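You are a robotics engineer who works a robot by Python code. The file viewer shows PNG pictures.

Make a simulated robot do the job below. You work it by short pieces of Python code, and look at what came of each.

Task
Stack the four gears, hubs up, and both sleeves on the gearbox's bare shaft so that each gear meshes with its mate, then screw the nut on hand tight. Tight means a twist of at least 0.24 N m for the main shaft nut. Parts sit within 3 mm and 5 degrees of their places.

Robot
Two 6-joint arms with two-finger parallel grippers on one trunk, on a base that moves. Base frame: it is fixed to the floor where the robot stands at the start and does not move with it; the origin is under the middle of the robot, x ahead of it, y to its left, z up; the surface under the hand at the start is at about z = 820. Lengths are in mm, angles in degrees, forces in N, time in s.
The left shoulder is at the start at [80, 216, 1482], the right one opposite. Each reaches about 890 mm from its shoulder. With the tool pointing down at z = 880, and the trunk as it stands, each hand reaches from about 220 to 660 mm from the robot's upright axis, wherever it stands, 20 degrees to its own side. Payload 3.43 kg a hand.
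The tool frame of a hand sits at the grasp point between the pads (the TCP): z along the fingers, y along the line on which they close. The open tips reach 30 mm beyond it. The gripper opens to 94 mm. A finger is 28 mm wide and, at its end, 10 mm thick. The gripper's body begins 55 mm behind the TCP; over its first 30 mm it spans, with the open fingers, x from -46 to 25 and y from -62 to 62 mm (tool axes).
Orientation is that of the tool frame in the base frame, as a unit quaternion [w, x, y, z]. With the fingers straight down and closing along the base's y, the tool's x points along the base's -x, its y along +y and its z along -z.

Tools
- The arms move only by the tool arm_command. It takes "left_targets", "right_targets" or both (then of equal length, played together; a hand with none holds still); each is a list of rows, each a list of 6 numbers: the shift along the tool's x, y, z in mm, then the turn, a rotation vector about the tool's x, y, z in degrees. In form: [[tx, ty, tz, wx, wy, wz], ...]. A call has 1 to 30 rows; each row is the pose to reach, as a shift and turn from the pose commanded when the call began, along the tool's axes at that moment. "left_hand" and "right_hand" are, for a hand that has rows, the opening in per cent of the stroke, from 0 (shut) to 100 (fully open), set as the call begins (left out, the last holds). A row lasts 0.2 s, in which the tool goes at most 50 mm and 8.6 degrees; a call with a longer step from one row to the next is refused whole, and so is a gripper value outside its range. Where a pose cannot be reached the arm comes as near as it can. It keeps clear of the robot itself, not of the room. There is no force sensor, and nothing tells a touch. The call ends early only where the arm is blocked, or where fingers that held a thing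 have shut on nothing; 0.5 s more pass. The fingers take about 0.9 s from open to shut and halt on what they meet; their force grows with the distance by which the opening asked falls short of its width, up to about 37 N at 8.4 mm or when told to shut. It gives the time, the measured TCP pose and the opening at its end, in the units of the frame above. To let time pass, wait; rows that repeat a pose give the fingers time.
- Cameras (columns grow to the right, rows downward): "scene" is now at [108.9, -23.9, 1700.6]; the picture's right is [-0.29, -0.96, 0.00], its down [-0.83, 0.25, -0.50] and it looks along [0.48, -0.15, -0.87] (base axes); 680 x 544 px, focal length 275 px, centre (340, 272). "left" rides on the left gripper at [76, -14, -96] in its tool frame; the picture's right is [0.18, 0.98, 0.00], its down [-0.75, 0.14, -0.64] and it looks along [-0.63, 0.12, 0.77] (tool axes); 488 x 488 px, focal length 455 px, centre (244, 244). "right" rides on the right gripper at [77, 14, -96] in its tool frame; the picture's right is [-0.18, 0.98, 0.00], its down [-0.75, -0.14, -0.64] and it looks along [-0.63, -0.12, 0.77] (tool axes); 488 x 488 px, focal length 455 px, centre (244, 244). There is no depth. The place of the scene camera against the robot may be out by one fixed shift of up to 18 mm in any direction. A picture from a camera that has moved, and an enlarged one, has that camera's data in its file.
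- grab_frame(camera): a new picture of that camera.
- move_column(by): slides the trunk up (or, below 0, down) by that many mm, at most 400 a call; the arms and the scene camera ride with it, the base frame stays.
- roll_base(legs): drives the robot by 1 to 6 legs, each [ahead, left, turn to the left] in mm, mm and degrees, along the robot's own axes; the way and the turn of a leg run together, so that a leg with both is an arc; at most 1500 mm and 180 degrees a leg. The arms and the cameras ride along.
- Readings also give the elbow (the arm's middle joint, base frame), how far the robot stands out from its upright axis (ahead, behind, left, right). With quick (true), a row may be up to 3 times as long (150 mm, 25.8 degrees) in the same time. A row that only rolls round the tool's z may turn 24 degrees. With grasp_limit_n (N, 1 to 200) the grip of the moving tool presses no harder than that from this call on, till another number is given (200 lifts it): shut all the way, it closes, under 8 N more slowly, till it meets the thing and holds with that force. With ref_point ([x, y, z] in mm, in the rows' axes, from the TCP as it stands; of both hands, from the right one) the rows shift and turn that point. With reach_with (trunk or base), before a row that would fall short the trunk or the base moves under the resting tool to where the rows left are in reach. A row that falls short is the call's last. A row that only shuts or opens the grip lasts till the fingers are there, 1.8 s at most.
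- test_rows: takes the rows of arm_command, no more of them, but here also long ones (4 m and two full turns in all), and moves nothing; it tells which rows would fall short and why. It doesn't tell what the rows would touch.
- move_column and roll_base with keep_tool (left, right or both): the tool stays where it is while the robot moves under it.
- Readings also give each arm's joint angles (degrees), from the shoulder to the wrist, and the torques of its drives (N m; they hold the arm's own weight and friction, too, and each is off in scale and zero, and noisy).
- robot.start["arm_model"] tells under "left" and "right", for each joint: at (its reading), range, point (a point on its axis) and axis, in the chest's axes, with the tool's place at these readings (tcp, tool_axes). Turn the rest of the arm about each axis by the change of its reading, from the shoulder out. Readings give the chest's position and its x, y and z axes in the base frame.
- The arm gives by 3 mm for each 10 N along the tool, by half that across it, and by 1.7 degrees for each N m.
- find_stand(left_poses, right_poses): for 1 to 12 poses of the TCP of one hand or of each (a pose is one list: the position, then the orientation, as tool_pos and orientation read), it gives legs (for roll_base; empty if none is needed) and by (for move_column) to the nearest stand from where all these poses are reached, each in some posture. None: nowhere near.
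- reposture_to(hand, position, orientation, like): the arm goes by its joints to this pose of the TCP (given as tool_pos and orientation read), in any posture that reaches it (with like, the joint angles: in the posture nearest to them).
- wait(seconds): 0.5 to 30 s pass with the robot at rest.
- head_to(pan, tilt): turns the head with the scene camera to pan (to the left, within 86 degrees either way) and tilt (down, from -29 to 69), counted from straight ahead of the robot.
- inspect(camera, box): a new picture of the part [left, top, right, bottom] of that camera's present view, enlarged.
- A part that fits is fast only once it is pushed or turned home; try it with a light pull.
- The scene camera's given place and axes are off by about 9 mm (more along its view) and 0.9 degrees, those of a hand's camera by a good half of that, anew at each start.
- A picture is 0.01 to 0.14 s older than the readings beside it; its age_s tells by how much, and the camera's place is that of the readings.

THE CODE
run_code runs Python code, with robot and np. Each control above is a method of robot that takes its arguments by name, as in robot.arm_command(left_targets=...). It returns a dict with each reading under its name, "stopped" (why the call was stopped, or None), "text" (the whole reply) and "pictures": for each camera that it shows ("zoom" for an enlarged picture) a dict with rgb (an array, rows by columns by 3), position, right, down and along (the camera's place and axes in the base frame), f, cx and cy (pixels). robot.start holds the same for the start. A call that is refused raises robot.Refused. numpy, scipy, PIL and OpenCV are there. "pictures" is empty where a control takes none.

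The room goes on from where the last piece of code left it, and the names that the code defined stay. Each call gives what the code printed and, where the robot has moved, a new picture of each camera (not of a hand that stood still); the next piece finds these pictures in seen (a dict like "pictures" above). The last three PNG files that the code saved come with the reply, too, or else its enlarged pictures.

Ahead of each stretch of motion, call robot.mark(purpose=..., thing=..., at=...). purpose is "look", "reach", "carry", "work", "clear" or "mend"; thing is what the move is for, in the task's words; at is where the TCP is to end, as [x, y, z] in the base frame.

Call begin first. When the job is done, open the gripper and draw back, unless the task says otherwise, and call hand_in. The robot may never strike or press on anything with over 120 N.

Request:
begin()

```text
The code runs in /workdir/runs/start0.
time_s: 0.0
left_tool_pos: [628.7, 111.0, 1114.4]
left_orientation: [0.0, 0.0, 1.0, 0.0]
left_width: 93.8
left_joint angles: [-10.7, 38.4, 0.0, 76.6, 0.0, -115.0, 10.7]
left_joint torques: [0.96, 19.48, 0.99, 6.91, 0.26, 0.03, 0.01]
left_elbow: [330.4, 165.1, 1221.7]
right_tool_pos: [416.4, -199.1, 998.5]
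right_orientation: [0.0, 0.001, 1.0, 0.0]
right_width: 94.0
right_joint angles: [-2.9, -1.4, 0.0, 113.7, 0.0, -112.3, 2.9]
right_joint torques: [-0.16, 9.17, 1.11, 7.15, -0.03, -0.13, -0.03]
right_elbow: [109.6, -214.0, 1119.5]
trunk travel left (down, up): [-813.0, 27.0]
robot x, y, heading: [3.2, -3.8, 0.1]
stands out: [674.0, 332.0, 304.0, 305.0]
chest position: [1.3, 0.4, 1481.8]
chest axes: [[1.0, 0.0, -0.0002], [0.0, 1.0, 0.0], [0.0002, 0.0, 1.0]]
head pan, tilt: [-16.9, 60.0]
at 0 s; pictures: scene, right, left
```

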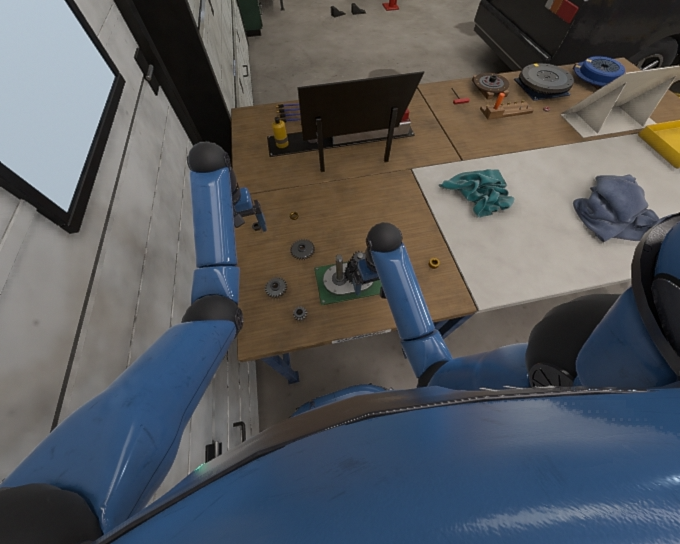

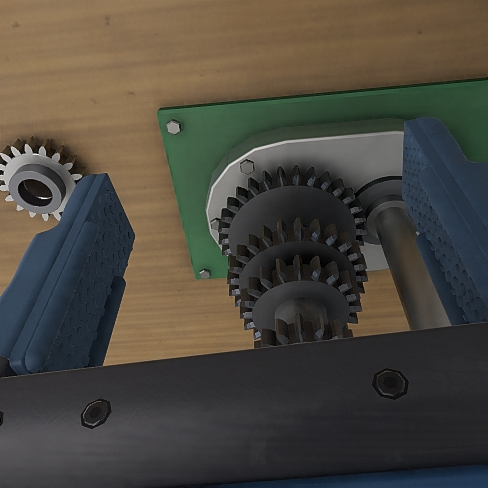

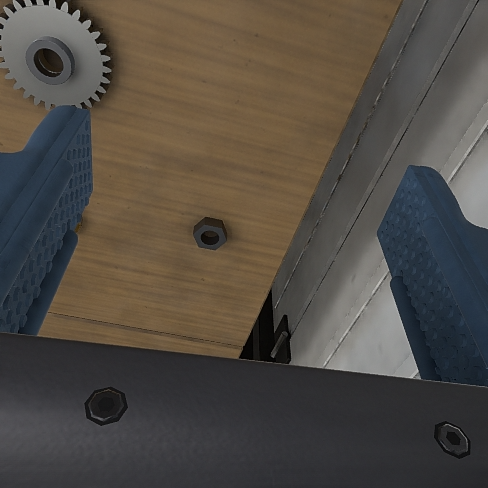

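```python
import json
print(robot.start.keys())
print(robot.start["arm_model"])
for k,v in robot.start['pictures'].items():
    print(k,{a:b for a,b in v.items() if a!='rgb'})
from PIL import Image
r=robot.inspect(camera='scene',box=[230,180,470,372])
print(r['text'])
z=r['pictures']['zoom']; print(z['rgb'].shape,{a:b for a,b in z.items() if a!='rgb'})
```

```text
dict_keys(['stopped', 'text', 'time_s', 'left_tool_pos', 'left_orientation', 'left_width', 'left_joint angles', 'left_joint torques', 'left_elbow', 'right_tool_pos', 'right_orientation', 'right_width', 'right_joint angles', 'right_joint torques', 'right_elbow', 'trunk travel left (down, up)', 'robot x, y, heading', 'stands out', 'chest position', 'chest axes', 'head pan, tilt', 'pictures', 'arm_model'])
{'left': {'at': [-10.74, 38.36, 0.0, 76.62, -0.01, -114.98, 10.72], 'range': [[-107.0, 107.0], [-66.0, 124.0], [0.0, 0.0], [2.0, 147.0], [-164.0, 164.0], [-115.0, 115.0], [-172.0, 172.0]], 'point': [[79.6, 215.7, 102.1], [79.6, 215.7, 0.2], [146.0, 203.1, -85.0], [329.2, 168.3, -261.0], [435.1, 148.3, -251.6], [627.3, 111.8, -160.3], [627.4, 111.8, -230.3]], 'axis': [[-0.0002, 0.0, 1.0], [-0.1863, -0.9825, 0.0], [0.0, 0.0, 0.0], [-0.1863, -0.9825, 0.0], [-0.8905, 0.1689, -0.4226], [-0.1863, -0.9825, -0.0002], [-0.0003, -0.0001, 1.0]], 'slides': [False, False, False, False, False, False, False], 'tcp': [627.4, 111.8, -365.3], 'tool_axes': [[-1.0, 0.0003, -0.0003], [0.0003, 1.0, 0.0001], [0.0003, 0.0001, -1.0]]}, 'right': {'at': [-2.9, -1.41, 0.0, 113.72, -0.01, -112.31, 2.87], 'range': [[-107.0, 107.0], [-66.0, 124.0], [0.0, 0.0], [2.0, 147.0], [-164.0, 164.0], [-115.0, 115.0], [-172.0, 172.0]], 'point': [[79.6, -215.6, 102.1], [79.6, -215.6, 0.2], [77.0, -215.7, -108.5], [107.8, -214.2, -363.0], [215.7, -208.7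, -358.6], [415.2, -198.6, -276.6], [415.2, -198.6, -346.6]], 'axis': [[0.0002, 0.0, -1.0], [0.0506, -0.9987, 0.0], [0.0, 0.0, 0.0], [0.0506, -0.9987, 0.0], [0.9239, 0.0468, 0.3799], [0.0505, -0.9987, 0.0002], [0.0003, -0.0002, -1.0]], 'slides': [False, False, False, False, False, False, False], 'tcp': [415.3, -198.6, -481.6], 'tool_axes': [[-1.0, -0.0005, -0.0003], [-0.0005, 1.0, -0.0002], [0.0003, -0.0002, -1.0]]}}
scene {'position': array([ 108.9,  -23.9, 1700.6]), 'right': array([-0.2908, -0.9568,  0.    ]), 'down': array([-0.8289,  0.2519, -0.4994]), 'along': array([ 0.4778, -0.1453, -0.8664]), 'f': 274.8, 'cx': 340.0, 'cy': 272.0, 'age_s': 0.018}
right {'position': array([ 340.2, -184.5, 1096.2]), 'right': array([ 1.821e-01,  9.833e-01, -4.000e-04]), 'down': array([ 0.7548, -0.1396,  0.641 ]), 'along': array([ 0.6302, -0.117 , -0.7675]), 'f': 455.3, 'cx': 244.0, 'cy': 244.0, 'age_s': 0.039}
left {'position': array([ 551.1,   98.1, 1212.5]), 'right': array([-1.850e-01,  9.828e-01,  2.000e-04]), 'down': array([0.7546, 0.1419, 0.6407]), 'along': array([ 0.6296,  0.1186, -0.7678]), 'f': 455.3, 'cx': 244.0, 'cy': 244.0, 'age_s': 0.037}
2.83 times; it has an f, cx and cy of its own
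(544, 680, 3) {'position': array([ 108.9,  -23.9, 1700.6]), 'right': array([-0.2908, -0.9568,  0.    ]), 'down': array([-0.8289,  0.2519, -0.4994]), 'along': array([ 0.4778, -0.1453, -0.8664]), 'f': 778.5, 'cx': 311.7, 'cy': 260.7, 'age_s': 0.018}
at 0 s; pictures: 002_zoom.png
```

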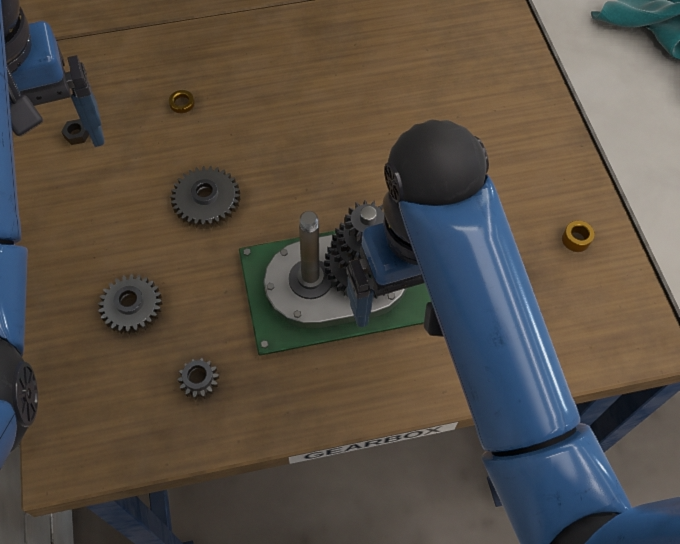

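```python
def zoom(cam,box,name=None):
    r=robot.inspect(camera=cam,box=box)
    z=r['pictures']['zoom']
    if name: Image.fromarray(z['rgb']).save(name)
    return z
Z={}
Z['gb']=zoom('scene',[305,235,405,315],'a.png')
Z['gears']=zoom('scene',[245,235,358,325],'b.png')
Z['r']=zoom('right',[170,100,470,400],'c.png')
```

```text
at 0 s; pictures: a.png, b.png, c.png
```

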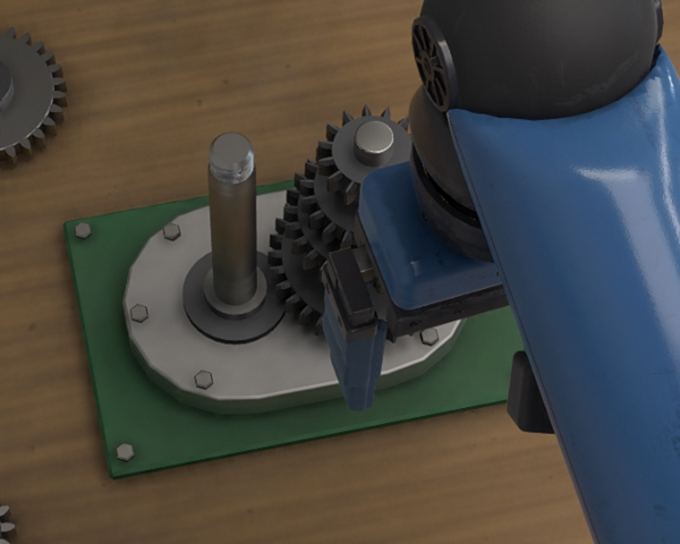

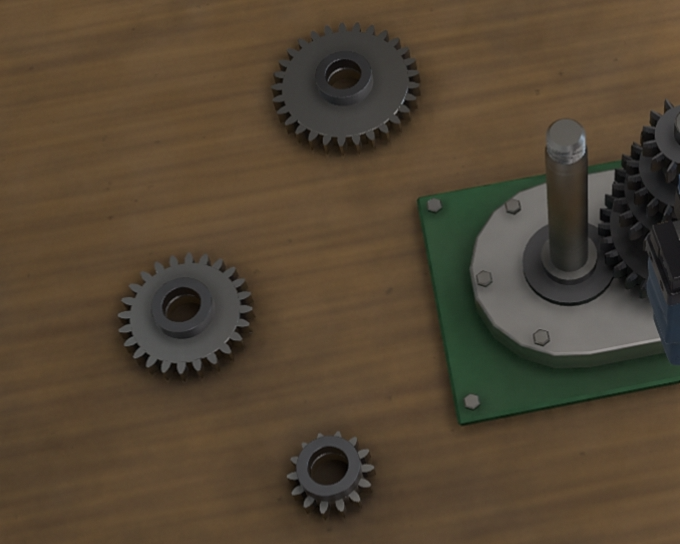

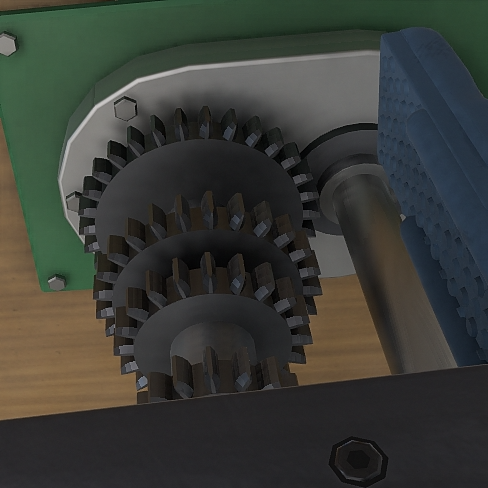

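```python
import cv2
from scipy.spatial.transform import Rotation as Rot
from scipy.optimize import least_squares
np.set_printoptions(precision=2,suppress=True,linewidth=160)
def ray(p,u,v):
    d=np.array(p['along'])+np.array(p['right'])*(u-p['cx'])/p['f']+np.array(p['down'])*(v-p['cy'])/p['f']
    return np.array(p['position'],float),d/np.linalg.norm(d)
def onz(p,u,v,z):
    o,d=ray(p,u,v); return o+d*(z-o[2])/d[2]
def proj(p,X):
    X=np.array(X,float)-p['position']
    w=X@np.array(p['along'])
    return np.stack([p['cx']+p['f']*(X@np.array(p['right']))/w,p['cy']+p['f']*(X@np.array(p['down']))/w],-1)
def tri(obs):
    A=np.zeros((3,3));b=np.zeros(3)
    rs=[ray(*o) for o in obs]
    for o,d in rs:
        M=np.eye(3)-np.outer(d,d);A+=M;b+=M@o
    X=np.linalg.solve(A,b)
    return X,[float(np.linalg.norm((X-o)-d*((X-o)@d))) for o,d in rs]
P0=robot.start['pictures']
g=Z['gears']
for n,uv in dict(big=(344,72),mid=(183,304),small=(329,466)).items(): print(n,onz(g,*uv,840))
print('shaft base',onz(Z['gb'],235,290,850), 'top', [onz(Z['gb'],232,150,z) for z in (960,980,1000)])
print('sl1',onz(P0['scene'],294,215.5,828),'sl2',onz(P0['scene'],434,262,835),'nut',onz(P0['scene'],256.5,226,830),onz(P0['left'],210,237,832))
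print('g4',onz(P0['right'],36,190,840))
print('big by left',onz(P0['left'],48,62,840))
# common points: plate bolt etc
Z['sl1']=zoom('scene',[274,200,314,232],'a.png')
Z['sl2']=zoom('scene',[414,246,454,278],'b.png')
Z['g4']=zoom('right',[0,120,110,230],'c.png')
```

```text
big [731.91 -62.37 840.  ]
mid [597.87  64.83 840.  ]
small [474.49   5.43 840.  ]
shaft base [ 556.42 -158.37  850.  ] top [array([ 571.14, -161.5 ,  960.  ]), array([ 558.66, -157.78,  980.  ]), array([ 546.17, -154.07, 1000.  ])]
sl1 [905.16 -66.09 828.  ] sl2 [ 525.76 -515.52  835.  ] nut [892.88  90.95 830.  ] [860.24 119.15 832.  ]
g4 [ 479.18 -351.48  840.  ]
big by left [699.37 -33.3  840.  ]
at 0 s; pictures: a.png, b.png, c.png
```

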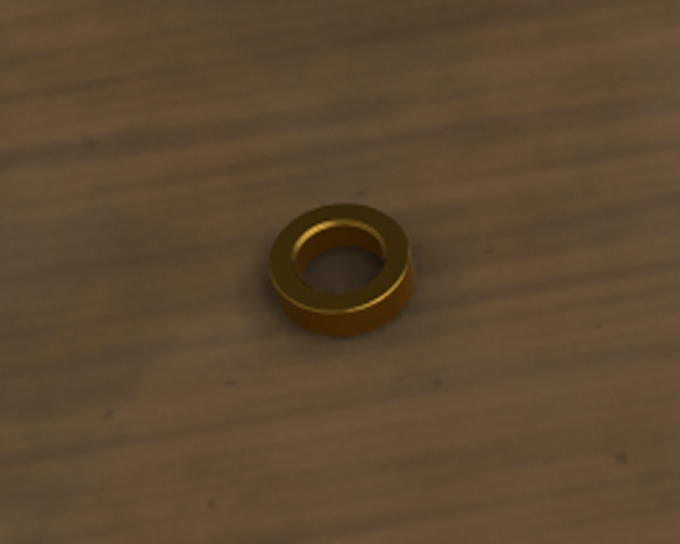

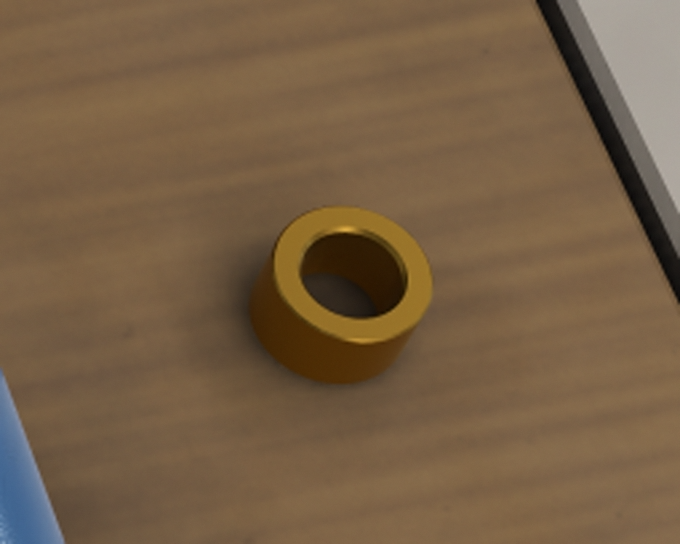

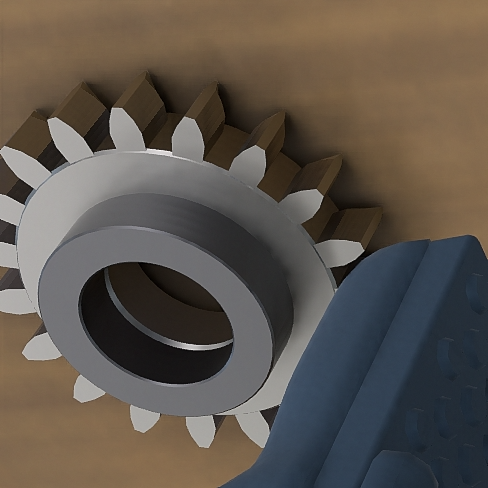

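```python
import time,pickle
def mosaic(cam,box=None,k=4):
    # high-res stitched picture, k times; returns picture dict
    W,H=(680,544) if cam=='scene' else (488,488)
    tw,th=W//k,H//k
    if box is None: box=[0,0,W,H]
    l,t,r,b=box
    out=np.zeros((H*k,W*k,3),np.uint8); p=None
    for y in range(t,b,th):
        for x in range(l,r,tw):
            x0=min(x,W-tw);y0=min(y,H-th)
            z=robot.inspect(camera=cam,box=[x0,y0,x0+tw,y0+th])['pictures']['zoom']
            out[y0*k:y0*k+H,x0*k:x0*k+W]=z['rgb']
            p=dict(z); p['cx']=z['cx']+x0*k; p['cy']=z['cy']+y0*k
    p['rgb']=out
    return p
t=time.time()
M={}
M['r0']=mosaic('right',[0,0,488,366+20])
print(time.time()-t,{a:b for a,b in M['r0'].items() if a!='rgb'})
M['l0']=mosaic('left',[0,0,488,366+20])
M['s0']=mosaic('scene',[170,136,510,408])
print(time.time()-t,{a:b for a,b in M['s0'].items() if a!='rgb'})
def crop(p,box,name,s=1,gamma=1.0,grid=0,pts=None):
    l,t,r,b=box
    im=p['rgb'][t:b,l:r]
    if gamma!=1: im=(255*(im/255.)**gamma).astype(np.uint8)
    im=np.ascontiguousarray(cv2.resize(im,None,fx=s,fy=s,interpolation=cv2.INTER_CUBIC if s>=1 else cv2.INTER_AREA))
    if grid:
        for x in range((l//grid+1)*grid,r,grid):
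            cv2.line(im,(int((x-l)*s),0),(int((x-l)*s),8),(255,255,0),1); cv2.putText(im,str(x),(int((x-l)*s)-14,20),0,0.4,(255,255,0),1)
            for y in range((t//grid+1)*grid,b,grid): cv2.circle(im,(int((x-l)*s),int((y-t)*s)),1,(255,255,0),-1)
        for y in range((t//grid+1)*grid,b,grid):
            cv2.line(im,(0,int((y-t)*s)),(8,int((y-t)*s)),(255,255,0),1); cv2.putText(im,str(y),(10,int((y-t)*s)+4),0,0.4,(255,255,0),1)
    if pts is not None:
        cols=[(255,0,0),(0,255,0),(0,200,255),(255,0,255),(255,255,0),(255,128,0)]
        for i,P in enumerate(pts):
            for q in np.atleast_2d(P):
                if np.all(np.isfinite(q)) and np.abs(q).max()<1e5:
                    cv2.circle(im,(int(round(((q[0]-l)*s-0.5)*16)),int(round(((q[1]-t)*s-0.5)*16))),16,cols[i%6],-1,cv2.LINE_AA,4)
    Image.fromarray(im).save(name)
crop(M['r0'],[600,300,1952,1500],'a.png',s=0.9,gamma=0.6,grid=100)
crop(M['s0'],[900,780,1800,1420],'b.png',s=1.4,gamma=0.7,grid=50)
crop(M['l0'],[0,0,1952,1550],'c.png',s=0.65,gamma=0.7,grid=100)
```

```text
12.389364004135132 {'position': array([ 340.2, -184.5, 1096.2]), 'right': array([ 0.18,  0.98, -0.  ]), 'down': array([ 0.75, -0.14,  0.64]), 'along': array([ 0.63, -0.12, -0.77]), 'f': 1821.0, 'cx': 976.0, 'cy': 976.0, 'age_s': 0.039}
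27.046846866607666 {'position': array([ 108.9,  -23.9, 1700.6]), 'right': array([-0.29, -0.96,  0.  ]), 'down': array([-0.83,  0.25, -0.5 ]), 'along': array([ 0.48, -0.15, -0.87]), 'f': 1099.1, 'cx': 1360.0, 'cy': 1088.0, 'age_s': 0.018}
at 0 s; pictures: a.png, b.png, c.png
```

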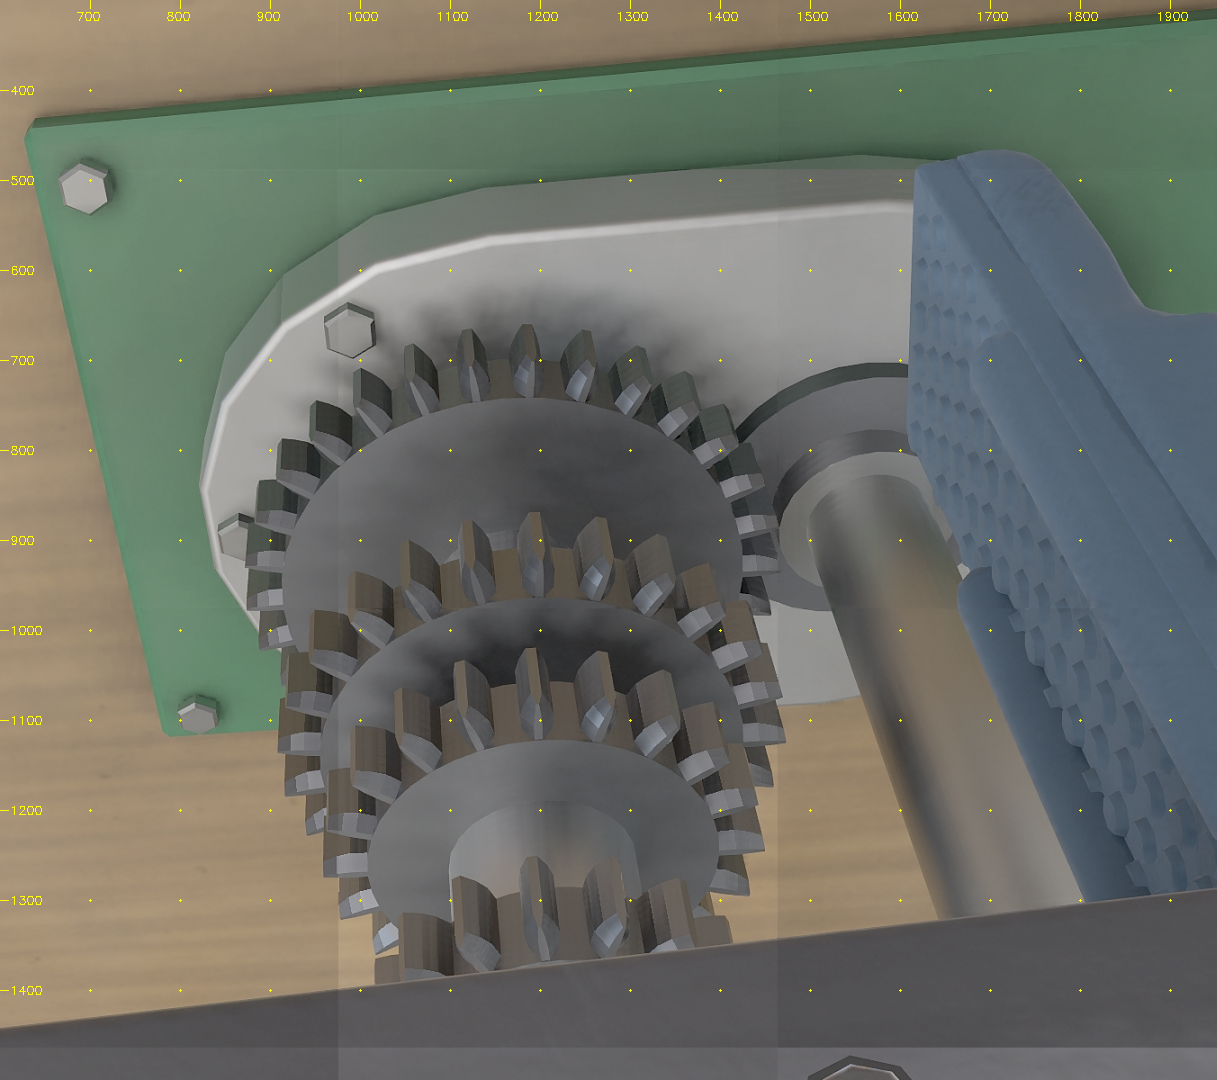

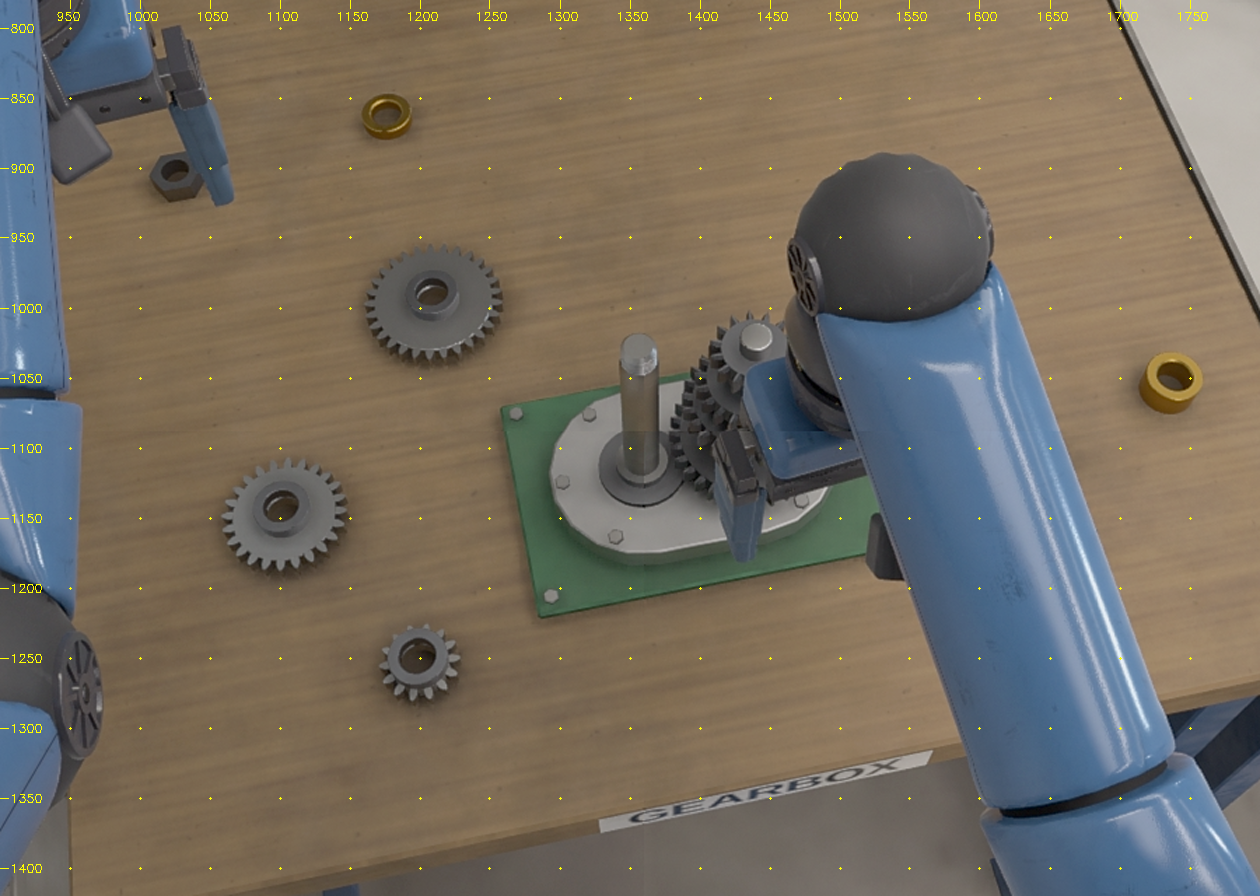

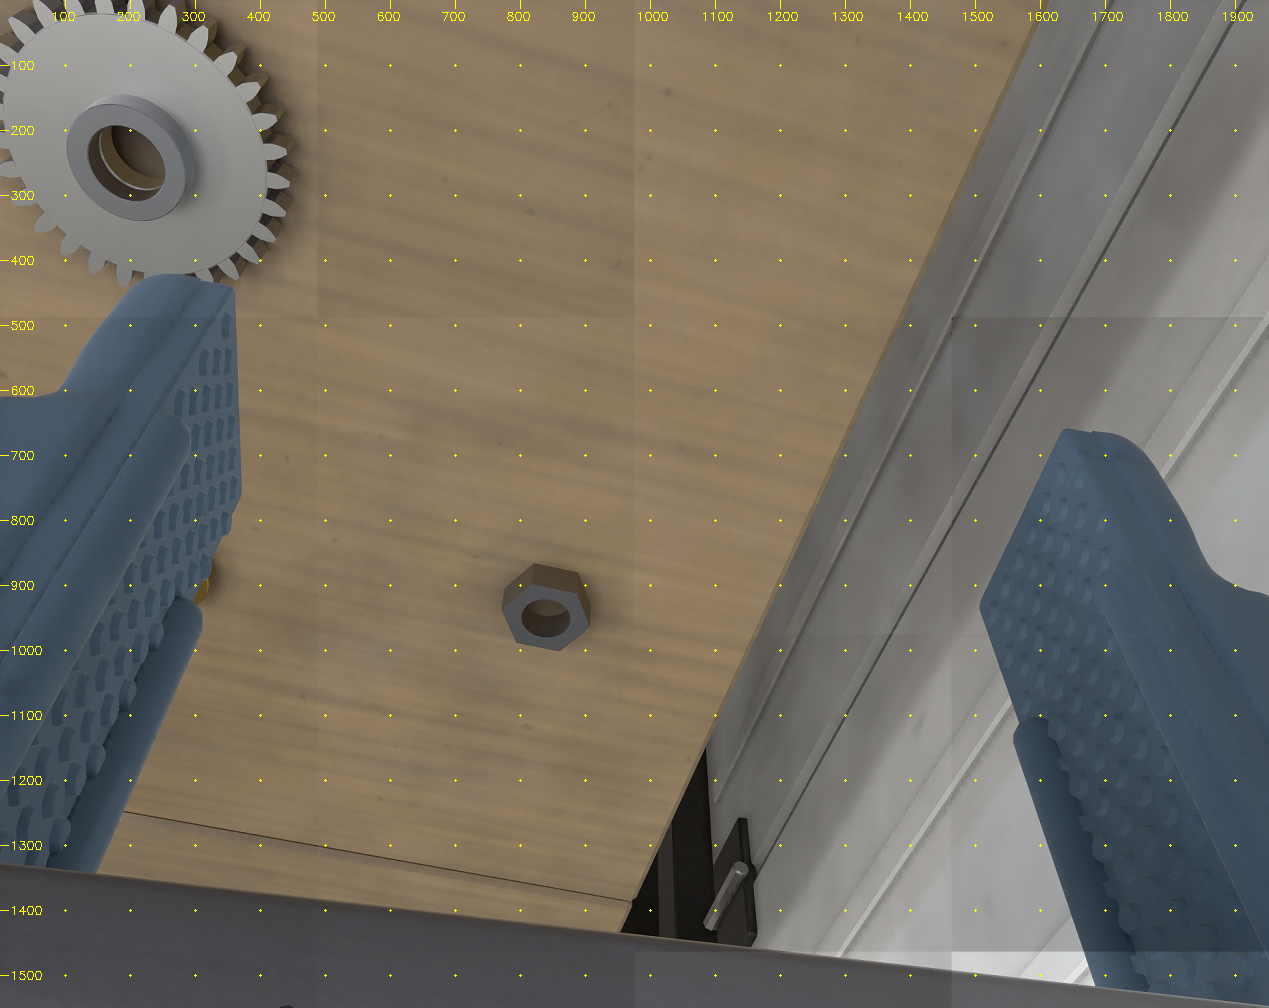

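```python
from scipy.ndimage import map_coordinates,gaussian_filter1d,gaussian_filter
def samp(p,uv):
    return np.stack([map_coordinates(p['rgb'][...,c],[uv[...,1]-0.5,uv[...,0]-0.5],order=1,output=float) for c in range(3)],-1)
def circ(c,r,a0=0,a1=360,n=180):
    a=np.radians(np.linspace(a0,a1,n,endpoint=False)); return np.array(c,float)+r*np.stack([np.cos(a),np.sin(a),0*a],-1)
def topview(p,c,half,s=8,gamma=0.7):
    # x up, y left
    n=int(2*half*s); i=(np.arange(n)+0.5)/s-half
    X=np.zeros((n,n,3)); X[...,0]=c[0]-i[:,None]; X[...,1]=c[1]-i[None,:]; X[...,2]=c[2]
    im=samp(p,proj(p,X)); return (255*(im/255)**gamma).astype(np.uint8)
def teeth(p,c,r):
    v=samp(p,proj(p,circ(c,r,n=720))); v=v[:,2]-0.6*v[:,0]; F=np.abs(np.fft.rfft(v-v.mean())); k=np.argsort(-F[8:45])[:3]+8; return k,F[k].round()
s0=M['s0']
for n,uv,r in [('big',(1210,997),45),('mid',(1103,1147),38),('small',(1199,1253),22)]:
    c=onz(s0,*uv,832); print(n,c,[teeth(s0,c,r+d) for d in (-1,0,1)])
def fit2d(P):
    A=np.c_[2*P[:,:2],np.ones(len(P))]; s=np.linalg.lstsq(A,(P[:,:2]**2).sum(1),rcond=None)[0]; r=np.sqrt(s[2]+s[0]**2+s[1]**2); return s[:2],r,np.abs(np.linalg.norm(P[:,:2]-s[:2],axis=1)-r).max()
r0=M['r0']
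cv=lambda L:[(600+u/0.9,300+v/0.9) for u,v in L]
D={1:cv([(283,570),(530,398),(743,545),(400,425),(680,447),(320,487)]),2:cv([(322,750),(530,598),(742,730),(400,637),(680,645)]),3:cv([(367,865),(540,740),(720,850),(420,780),(660,770)]),
 'collar':cv([(779,525),(870,451),(805,472),(810,575),(915,458)]),'hub':cv([(449,865),(545,801),(637,865),(480,818),(610,820)])}
for k,L in D.items():
    for z in (850,900,950):
        print(k,z,fit2d(np.array([onz(r0,*q,z) for q in L])))
ims=[topview(s0,onz(s0,*uv,832),55,4) for uv in [(1210,997),(1103,1147),(1199,1253)]]
ims2=[topview(r0,[479,-351,832],55,4),topview(M['l0'],[699,-33,832],55,4),topview(M['l0'],[860,119,832],55,4)]
Image.fromarray(np.vstack([np.hstack(ims),np.hstack(ims2)])).save('a.png')
```

```text
big [725.95 -61.35 832.  ] [(array([28, 30, 27]), array([2671., 1572., 1554.])), (array([28, 30, 31]), array([2043., 1926., 1301.])), (array([30, 31, 28]), array([1815., 1514., 1290.]))]
mid [596.39  65.52 832.  ] [(array([24, 23, 25]), array([6215., 1712.,  687.])), (array([24, 23, 25]), array([5456., 1418.,  745.])), (array([24, 25, 23]), array([3559.,  825.,  708.]))]
small [474.25   6.25 832.  ] [(array([14, 13, 15]), array([4829., 1592., 1087.])), (array([14, 13, 15]), array([5475., 1384., 1284.])), (array([14, 28, 15]), array([5159., 1789., 1471.]))]
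1 850 (array([ 544.59, -188.41]), np.float64(44.61746862396245), np.float64(0.27530114794749494))
1 900 (array([ 503.08, -187.62]), np.float64(35.556244289284145), np.float64(0.21939108540060914))
1 950 (array([ 461.57, -186.82]), np.float64(26.49501995459641), np.float64(0.16348102285565602))
2 850 (array([ 590.93, -190.12]), np.float64(44.133530724322874), np.float64(1.3297317295343731))
2 900 (array([ 540.01, -188.98]), np.float64(35.170587847730495), np.float64(1.059680606550792))
2 950 (array([ 489.09, -187.84]), np.float64(26.207644971140343), np.float64(0.7896294835653634))
3 850 (array([ 625.22, -190.95]), np.float64(39.452674863241434), np.float64(0.9407801999962757))
3 900 (array([ 567.33, -189.64]), np.float64(31.440352592076223), np.float64(0.7497200456463098))
3 950 (array([ 509.45, -188.33]), np.float64(23.428030320899758), np.float64(0.5586598912900484))
collar 850 (array([ 538.14, -122.25]), np.float64(15.219759000104192), np.float64(0.5207539734681372))
collar 900 (array([ 497.94, -134.89]), np.float64(12.128825004135857), np.float64(0.4149956531773409))
collar 950 (array([ 457.74, -147.53]), np.float64(9.037891007152844), np.float64(0.3092373317816559))
hub 850 (array([ 625.06, -190.85]), np.float64(21.14454193669484), np.float64(0.5839381509388204))
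hub 900 (array([ 567.21, -189.56]), np.float64(16.85036201455388), np.float64(0.4653479496869899))
hub 950 (array([ 509.36, -188.27]), np.float64(12.556182092391518), np.float64(0.34675774843090323))
at 0 s; pictures: a.png
```

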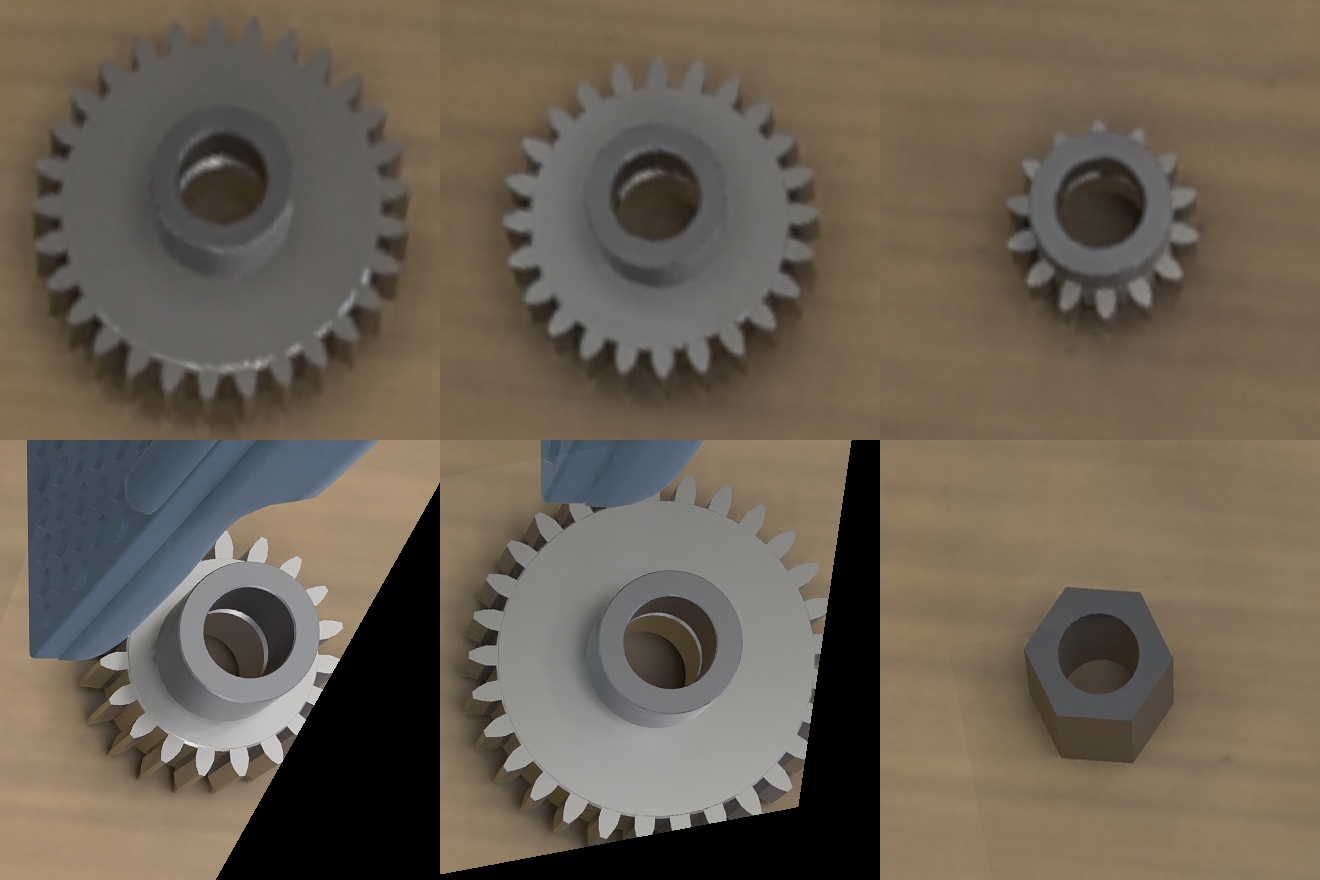

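```python
S2=mosaic('scene',k=2)
crop(S2,[0,0,1360,1088],'a.png',s=1,gamma=0.6,grid=100)
ps=P0['scene']
print('table front',onz(ps,238,361,820),onz(ps,477,312,820),'left far',onz(ps,232,110,820))
print('wall floor',onz(ps,258,365,0),onz(ps,259,430,0),onz(ps,253,100,0))
print('base front',[onz(ps,345,385,z) for z in (100,200,300,400)])
for (u,v),R in zip(cv([(527,325),(535,513),(530,648),(535,857)]),(46.5,39,31.5,24)):
    o,d=ray(r0,u,v); X=o+d*(522.3-R-o[0])/d[0]; print(X)
print('plate',onz(s0,1258,1071,826),onz(s0,1285,1220,826),onz(s0,1515,1176,826))
print([onz(r0,*q,826) for q in cv([(26,130),(163,736),(1217,20)])])
def quat(R): 
    q=Rot.from_matrix(R).as_quat(); return [q[3],q[0],q[1],q[2]]
def mat(q): return Rot.from_quat([q[1],q[2],q[3],q[0]]).as_matrix()
R0=np.diag([-1.,1,-1])
def ori(yaw=0,tilt=0):
    # yaw about base z (ccw), tilt brings the camera side upward/over the TCP
    return Rot.from_euler('z',yaw,degrees=True).as_matrix()@R0@Rot.from_euler('y',tilt,degrees=True).as_matrix()
print(ori(90,30))
pose=lambda p,R:[float(a) for a in list(p)+quat(R)]
r=robot.find_stand(left_poses=[pose([860,119,852],ori(0)),pose([870,-37,852],ori(0)),pose([445,50,855],ori(80,30)),pose([526,-110,1050],ori(80,30)),pose([526,-126,1060],ori(80)),pose([526,-110,905],ori(80,30))],
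  right_poses=[pose([495,-487,860],ori(0)),pose([479,-351,860],ori(0)),pose([526,-126,1060],ori(-90)),pose([526,-126,950],ori(-90))])
print(r['text'])
```

```text
table front [380.65 225.71 820.  ] [ 307.85 -573.06  820.  ] left far [1772.73  102.7   820.  ]
wall floor [575.44 346.4    0.  ] [237.05 391.19   0.  ] [3451.88  -24.05    0.  ]
base front [array([ 305.52, -112.2 ,  100.  ]), array([ 293.24, -106.68,  200.  ]), array([ 280.95, -101.17,  300.  ]), array([268.67, -95.65, 400.  ])]
[ 475.8  -179.21  867.42]
[ 483.3  -182.36  906.8 ]
[ 490.8  -185.72  927.09]
[ 498.3  -188.67  957.95]
plate [636.11 -85.42 826.  ] [484.74 -70.88 826.  ] [ 466.33 -274.84  826.  ]
[array([ 446.4 , -259.14,  826.  ]), array([ 592.3 , -272.28,  826.  ]), array([463.9 , -59.87, 826.  ])]
[[-0.   -1.   -0.  ]
 [-0.87  0.   -0.5 ]
 [ 0.5   0.   -0.87]]
legs: None
by: None
at 0 s; pictures: scene, a.png
```

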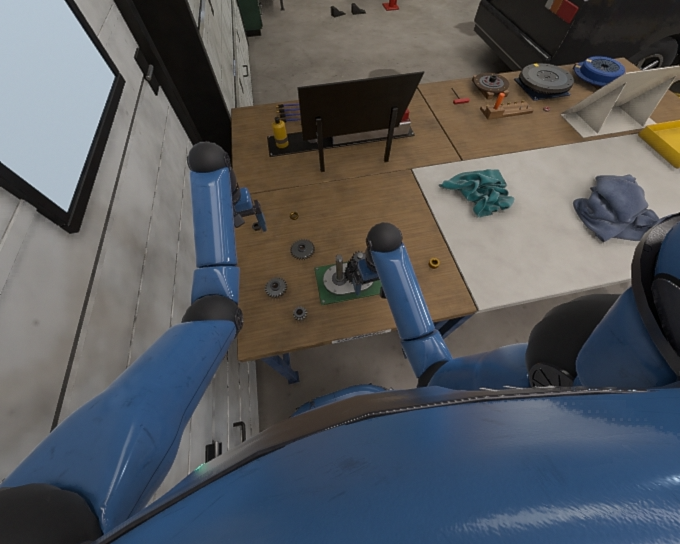

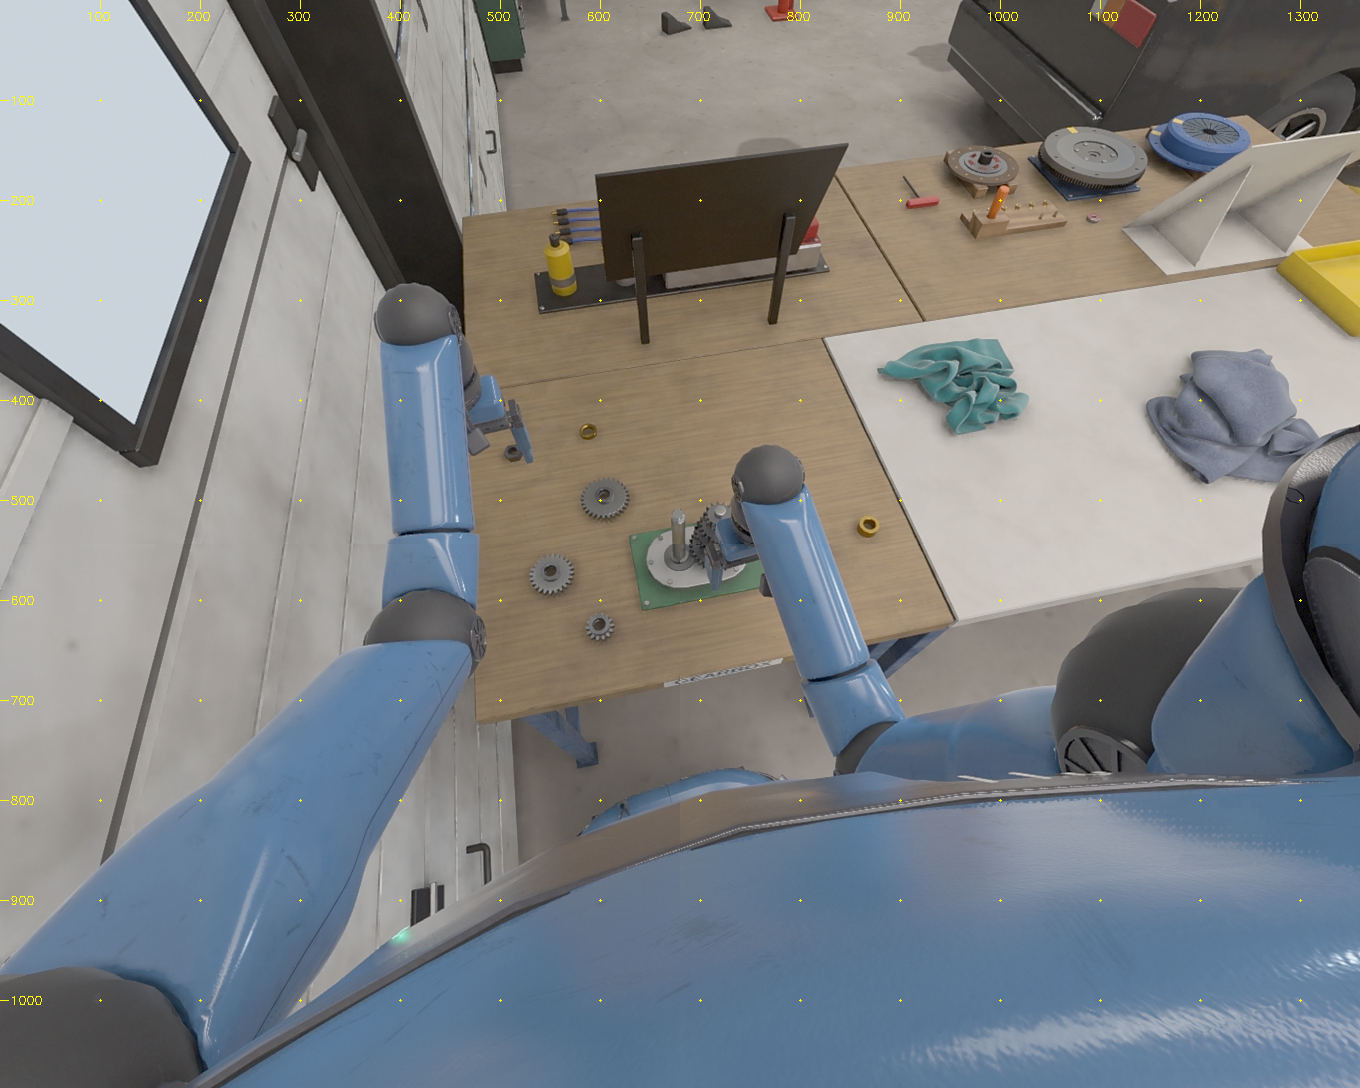

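```python
AM=robot.start['arm_model']
def fk(h,q):
    m=AM[h]; R=np.eye(3); t=np.zeros(3); pts=[]
    for i in range(7):
        a=np.array(m['axis'][i]); p=np.array(m['point'][i]); pts.append(R@p+t)
        if np.linalg.norm(a)<0.5: continue
        Ri=Rot.from_rotvec(a/np.linalg.norm(a)*np.radians(q[i]-m['at'][i])).as_matrix()
        t=R@(p-Ri@p)+t; R=R@Ri
    return R@np.array(m['tcp'])+t, R@np.array(m['tool_axes']).T, pts
idx=[0,1,3,4,5,6]
def ik(h,p,R,q0=None):
    m=AM[h]; q0=np.array(m['at'] if q0 is None else q0,float); rg=np.array(m['range'])[idx]
    def f(x):
        q=np.zeros(7); q[idx]=x; P,Q,_=fk(h,q); return np.r_[P-p,3*np.degrees(Rot.from_matrix(Q@R.T).as_rotvec())]
    s=least_squares(f,np.clip(q0[idx],rg[:,0]+1,rg[:,1]-1),bounds=(rg[:,0],rg[:,1]),max_nfev=40)
    q=np.zeros(7); q[idx]=s.x; return q,np.linalg.norm(s.fun)
def ikb(h,p,R,stand,q0=None):
    bx,by,hd,cz=stand; B=Rot.from_euler('z',hd,degrees=True).as_matrix()
    return ik(h,B.T@(np.array(p)-[bx,by,cz]),B.T@R,q0)
print('leg foot',onz(S2,585,765,0),onz(S2,598,763,0),onz(S2,578,768,0),'right leg',onz(S2,810,715,0))
print('base outline',[onz(S2,u,v,250)[:2] for u,v in [(580,833),(620,798),(680,777),(740,768),(780,776)]])
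tests=[('left','nut',[860,119,852],ori(0)),('left','sl',[870,-37,852],ori(0)),('left','sl t20',[862,-37,852],ori(-15,-20)),('right','sl',[870,-37,852],ori(0)),('left','g14',[445,50,855],ori(70,30)),('left','above',[526,-110,1050],ori(70,30)),('left','above v',[526,-126,1060],ori(80)),('left','down',[526,-110,905],ori(70,30)),
 ('left','g14 b',[445,50,855],ori(110,30)),('left','above b',[526,-110,1050],ori(110,30)),('left','down b',[526,-110,905],ori(110,30)),
 ('left','g24',[567,94,862],ori(0)),('left','g29',[700,-33,862],ori(0)),('right','sl2',[495,-487,860],ori(0)),('right','g19',[479,-351,860],ori(0)),('right','above',[526,-126,1060],ori(-90)),('right','down',[526,-126,950],ori(-90))]
for st in [(0,0,0,1400),(140,-20,0,1330),(150,-50,0,1250),(140,-20,0,1150)]:
    print(st)
    for h,n,p,R in tests:
        q,e=ikb(h,p,R,st); print('  ',h,n,q.round(0),round(e,1))
```

```text
leg foot [419.15 169.58   0.  ] [413.51 132.32   0.  ] [417.05 190.65   0.  ] right leg [ 360.3  -511.99    0.  ]
base outline [array([230.67, 183.34]), array([276.01,  76.06]), array([278.87, -75.68]), array([ 255.52, -223.31]), array([ 209.78, -310.81])]
(0, 0, 0, 1400)
   left nut [ -7.  57.   0.  12.  -0. -44.   7.] 128.2
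   left sl [-18.  57.   0.  12.  -0. -40.  18.] 159.9
   left sl t20 [-18.  55.   0.  12.  -1. -30.   4.] 124.5
   right sl [-13.  57.   0.  12.   0. -42.  13.] 145.6
   left g14 [-10.   8.   0.  86.  30. -99.  83.] 0.0
   left above [ -25.   34.    0.   83.   32. -110.  108.] 0.0
   left above v [ -37.   40.    0.   78.    0. -115.  117.] 11.1
   left down [-25.  30.   0.  62.  30. -89.  96.] 0.0
   left g14 b [-12.  -3.   0.  99.  26. -80. 121.] 0.0
   left above b [-29.  25.   0.  98.  19. -99. 146.] 0.0
   left down b [-29.  19.   0.  80.  20. -76. 138.] 0.0
   left g24 [-14.  24.   0.  69.  -0. -93.  14.] 0.0
   left g29 [-22.  56.   0.  12.  -0. -59.  22.] 44.2
   right sl2 [ 33.  23.   0.  70.  -0. -94. -33.] 0.0
   right g19 [ 19.  10.   0.  89.  -0. -99. -19.] 0.0
   right above [ -11.   18.    0.  111.    0. -115.  101.] 48.2
   right down [ -11.   18.    0.   94.    0. -113.  101.] 0.0
(140, -20, 0, 1330)
   left nut [ -7.  61.   0.  12.  -0. -71.   7.] 11.1
   left sl [-20.  61.   0.  12.  -0. -64.  20.] 40.3
   left sl t20 [-20.  51.   0.  29.  -2. -61.   6.] 0.0
   right sl [-17.  61.   0.  12.   0. -66.  17.] 33.4
   left g14 [ -11.  -13.    0.  122.   32. -110.   91.] 0.0
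   left above [ -30.   16.    0.  122.   38. -115.  126.] 34.3
   left above v [ -46.   17.    0.  122.    0. -115.  126.] 82.9
   left down [ -32.   10.    0.  106.   31. -106.  113.] 0.0
   left g14 b [-15. -25.   0. 130.  24. -87. 127.] 0.0
   left above b [ -38.   14.    0.  130.   18. -115.  159.] 6.3
   left down b [-38.   1.   0. 116.  16. -91. 152.] 0.0
   left g24 [ -16.    3.    0.  111.    0. -114.   16.] 0.0
   left g29 [ -25.   30.    0.   72.    0. -102.   25.] 0.0
   right sl2 [  42.    5.    0.  109.   -0. -114.  -42.] 0.0
   right g19 [  24.   -9.    0.  124.   -0. -115.  -24.] 0.0
   right above [ -20.   -4.    0.  147.    0. -115.  110.] 94.7
   right down [ -20.   -5.    0.  132.    0. -115.  110.] 42.6
(150, -50, 0, 1250)
   left nut [ -4.  53.   0.  42.  -0. -96.   4.] 0.0
   left sl [-18.  68.   0.  12.  -0. -78.  18.] 9.8
   left sl t20 [-18.  43.   0.  59.  -1. -82.   3.] 0.0
   right sl [-20.  68.   0.  12.   0. -77.  20.] 15.1
   left g14 [  -5.  -17.    0.  137.   34. -115.   93.] 28.0
   left above [ -24.   16.    0.  132.   50. -115.  134.] 69.0
   left above v [ -45.   15.    0.  136.    0. -115.  125.] 123.5
   left down [ -28.    9.    0.  120.   35. -115.  118.] 15.8
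   left g14 b [  -6.  -24.    0.  144.   28. -104.  127.] 0.0
   left above b [ -33.   14.    0.  142.   24. -115.  162.] 45.6
   left down b [ -34.    4.    0.  130.   18. -107.  154.] 0.0
   left g24 [ -12.   -1.    0.  128.    0. -115.   12.] 38.3
   left g29 [ -23.   29.    0.   88.    0. -115.   23.] 8.6
   right sl2 [  40.   -1.    0.  127.   -0. -115.  -40.] 37.3
   right g19 [  19.  -15.    0.  140.    0. -115.  -19.] 35.9
   right above [ -25.    3.    0.  147.   -0. -115.  115.] 137.7
   right down [ -25.   -4.    0.  143.    0. -115.  115.] 80.4
(140, -20, 0, 1150)
   left nut [  -7.   59.    0.   48.   -0. -107.    7.] 0.0
   left sl [-20.  76.   0.  12.  -0. -87.  20.] 8.4
   left sl t20 [-20.  52.   0.  62.  -2. -93.   5.] 0.0
   right sl [-17.  76.   0.  12.   0. -88.  17.] 1.5
   left g14 [  -9.  -12.    0.  147.   42. -115.  109.] 62.1
   left above [ -24.   32.    0.  128.   62. -115.  149.] 88.3
   left above v [ -46.   28.    0.  134.    0. -115.  126.] 159.5
   left down [ -29.   17.    0.  125.   42. -115.  130.] 47.0
   left g14 b [ -10.  -10.    0.  147.   36. -115.  141.] 39.6
   left above b [ -32.   27.    0.  139.   33. -115.  171.] 78.5
   left down b [ -37.   15.    0.  133.   19. -115.  161.] 21.3
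   left g24 [ -16.    2.    0.  138.    0. -115.   16.] 84.8
   left g29 [ -25.   34.    0.   95.    0. -115.   25.] 50.6
   right sl2 [  42.    4.    0.  136.   -0. -115.  -42.] 83.1
   right g19 [  24.  -10.    0.  147.    0. -115.  -24.] 87.2
   right above [ -44.   18.    0.  147.  -56. -115.   86.] 188.0
   right down [ -20.    2.    0.  147.   -0. -115.  110.] 132.6
at 0 s; pictures: none, as the robot has not moved
```

```python
r=robot.grab_frame(camera='left'); print(r.keys(), r['text'])
np.set_printoptions(precision=3,suppress=True,linewidth=160)
for h,key,pts in [('left','l0',[(358,441),(371,761),(1640,660),(1508,931)]),('right','r0',[(1617,485),(1609,795),(428,693),(540,940)])]:
    p=M[key]; st=robot.start
    P,R,_=fk(h,st[h+'_joint angles']); P=P+st['chest position']
    print(h,'fk',P,'read',st[h+'_tool_pos'],'cam in tool(fk)',R.T@(p['position']-P))
    for uv in pts: print(R.T@(onz(p,*uv,P[2]-30)-P))
a=[]
for key,pts in [('l0',[(358,441),(371,761),(1640,660),(1508,931)]),('r0',[(1617,485),(1609,795),(428,693),(540,940)])]:
    row=[]
    for u,v in pts:
        crop(M[key],[u-50,v-50,u+50,v+50],'t.png',s=3.4,gamma=0.6,grid=20); row.append(np.array(Image.open('t.png')))
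    a.append(np.hstack(row))
import os; os.remove('t.png')
Image.fromarray(np.vstack(a)).save('a.png')
z=zoom('scene',[205,165,300,241],'b.png')
```

```text
dict_keys(['stopped', 'text', 'taken', 'pictures']) taken
left fk [ 628.911  112.523 1116.783] read [628.7, 111.0, 1114.4] cam in tool(fk) [ 77.785 -14.43  -95.737]
[ 15.928 -48.165  29.998]
[-11.899 -47.907  30.006]
[16.143 50.279 29.993]
[-11.53  50.11  30.  ]
right fk [ 416.677 -198.163 1000.151] read [416.4, -199.1, 998.5] cam in tool(fk) [ 76.448  13.663 -96.072]
[10.705 49.418 29.995]
[-17.289  49.852  30.003]
[  9.887 -43.212  29.999]
[-15.887 -42.838  30.006]
at 0 s; pictures: a.png, b.png
```

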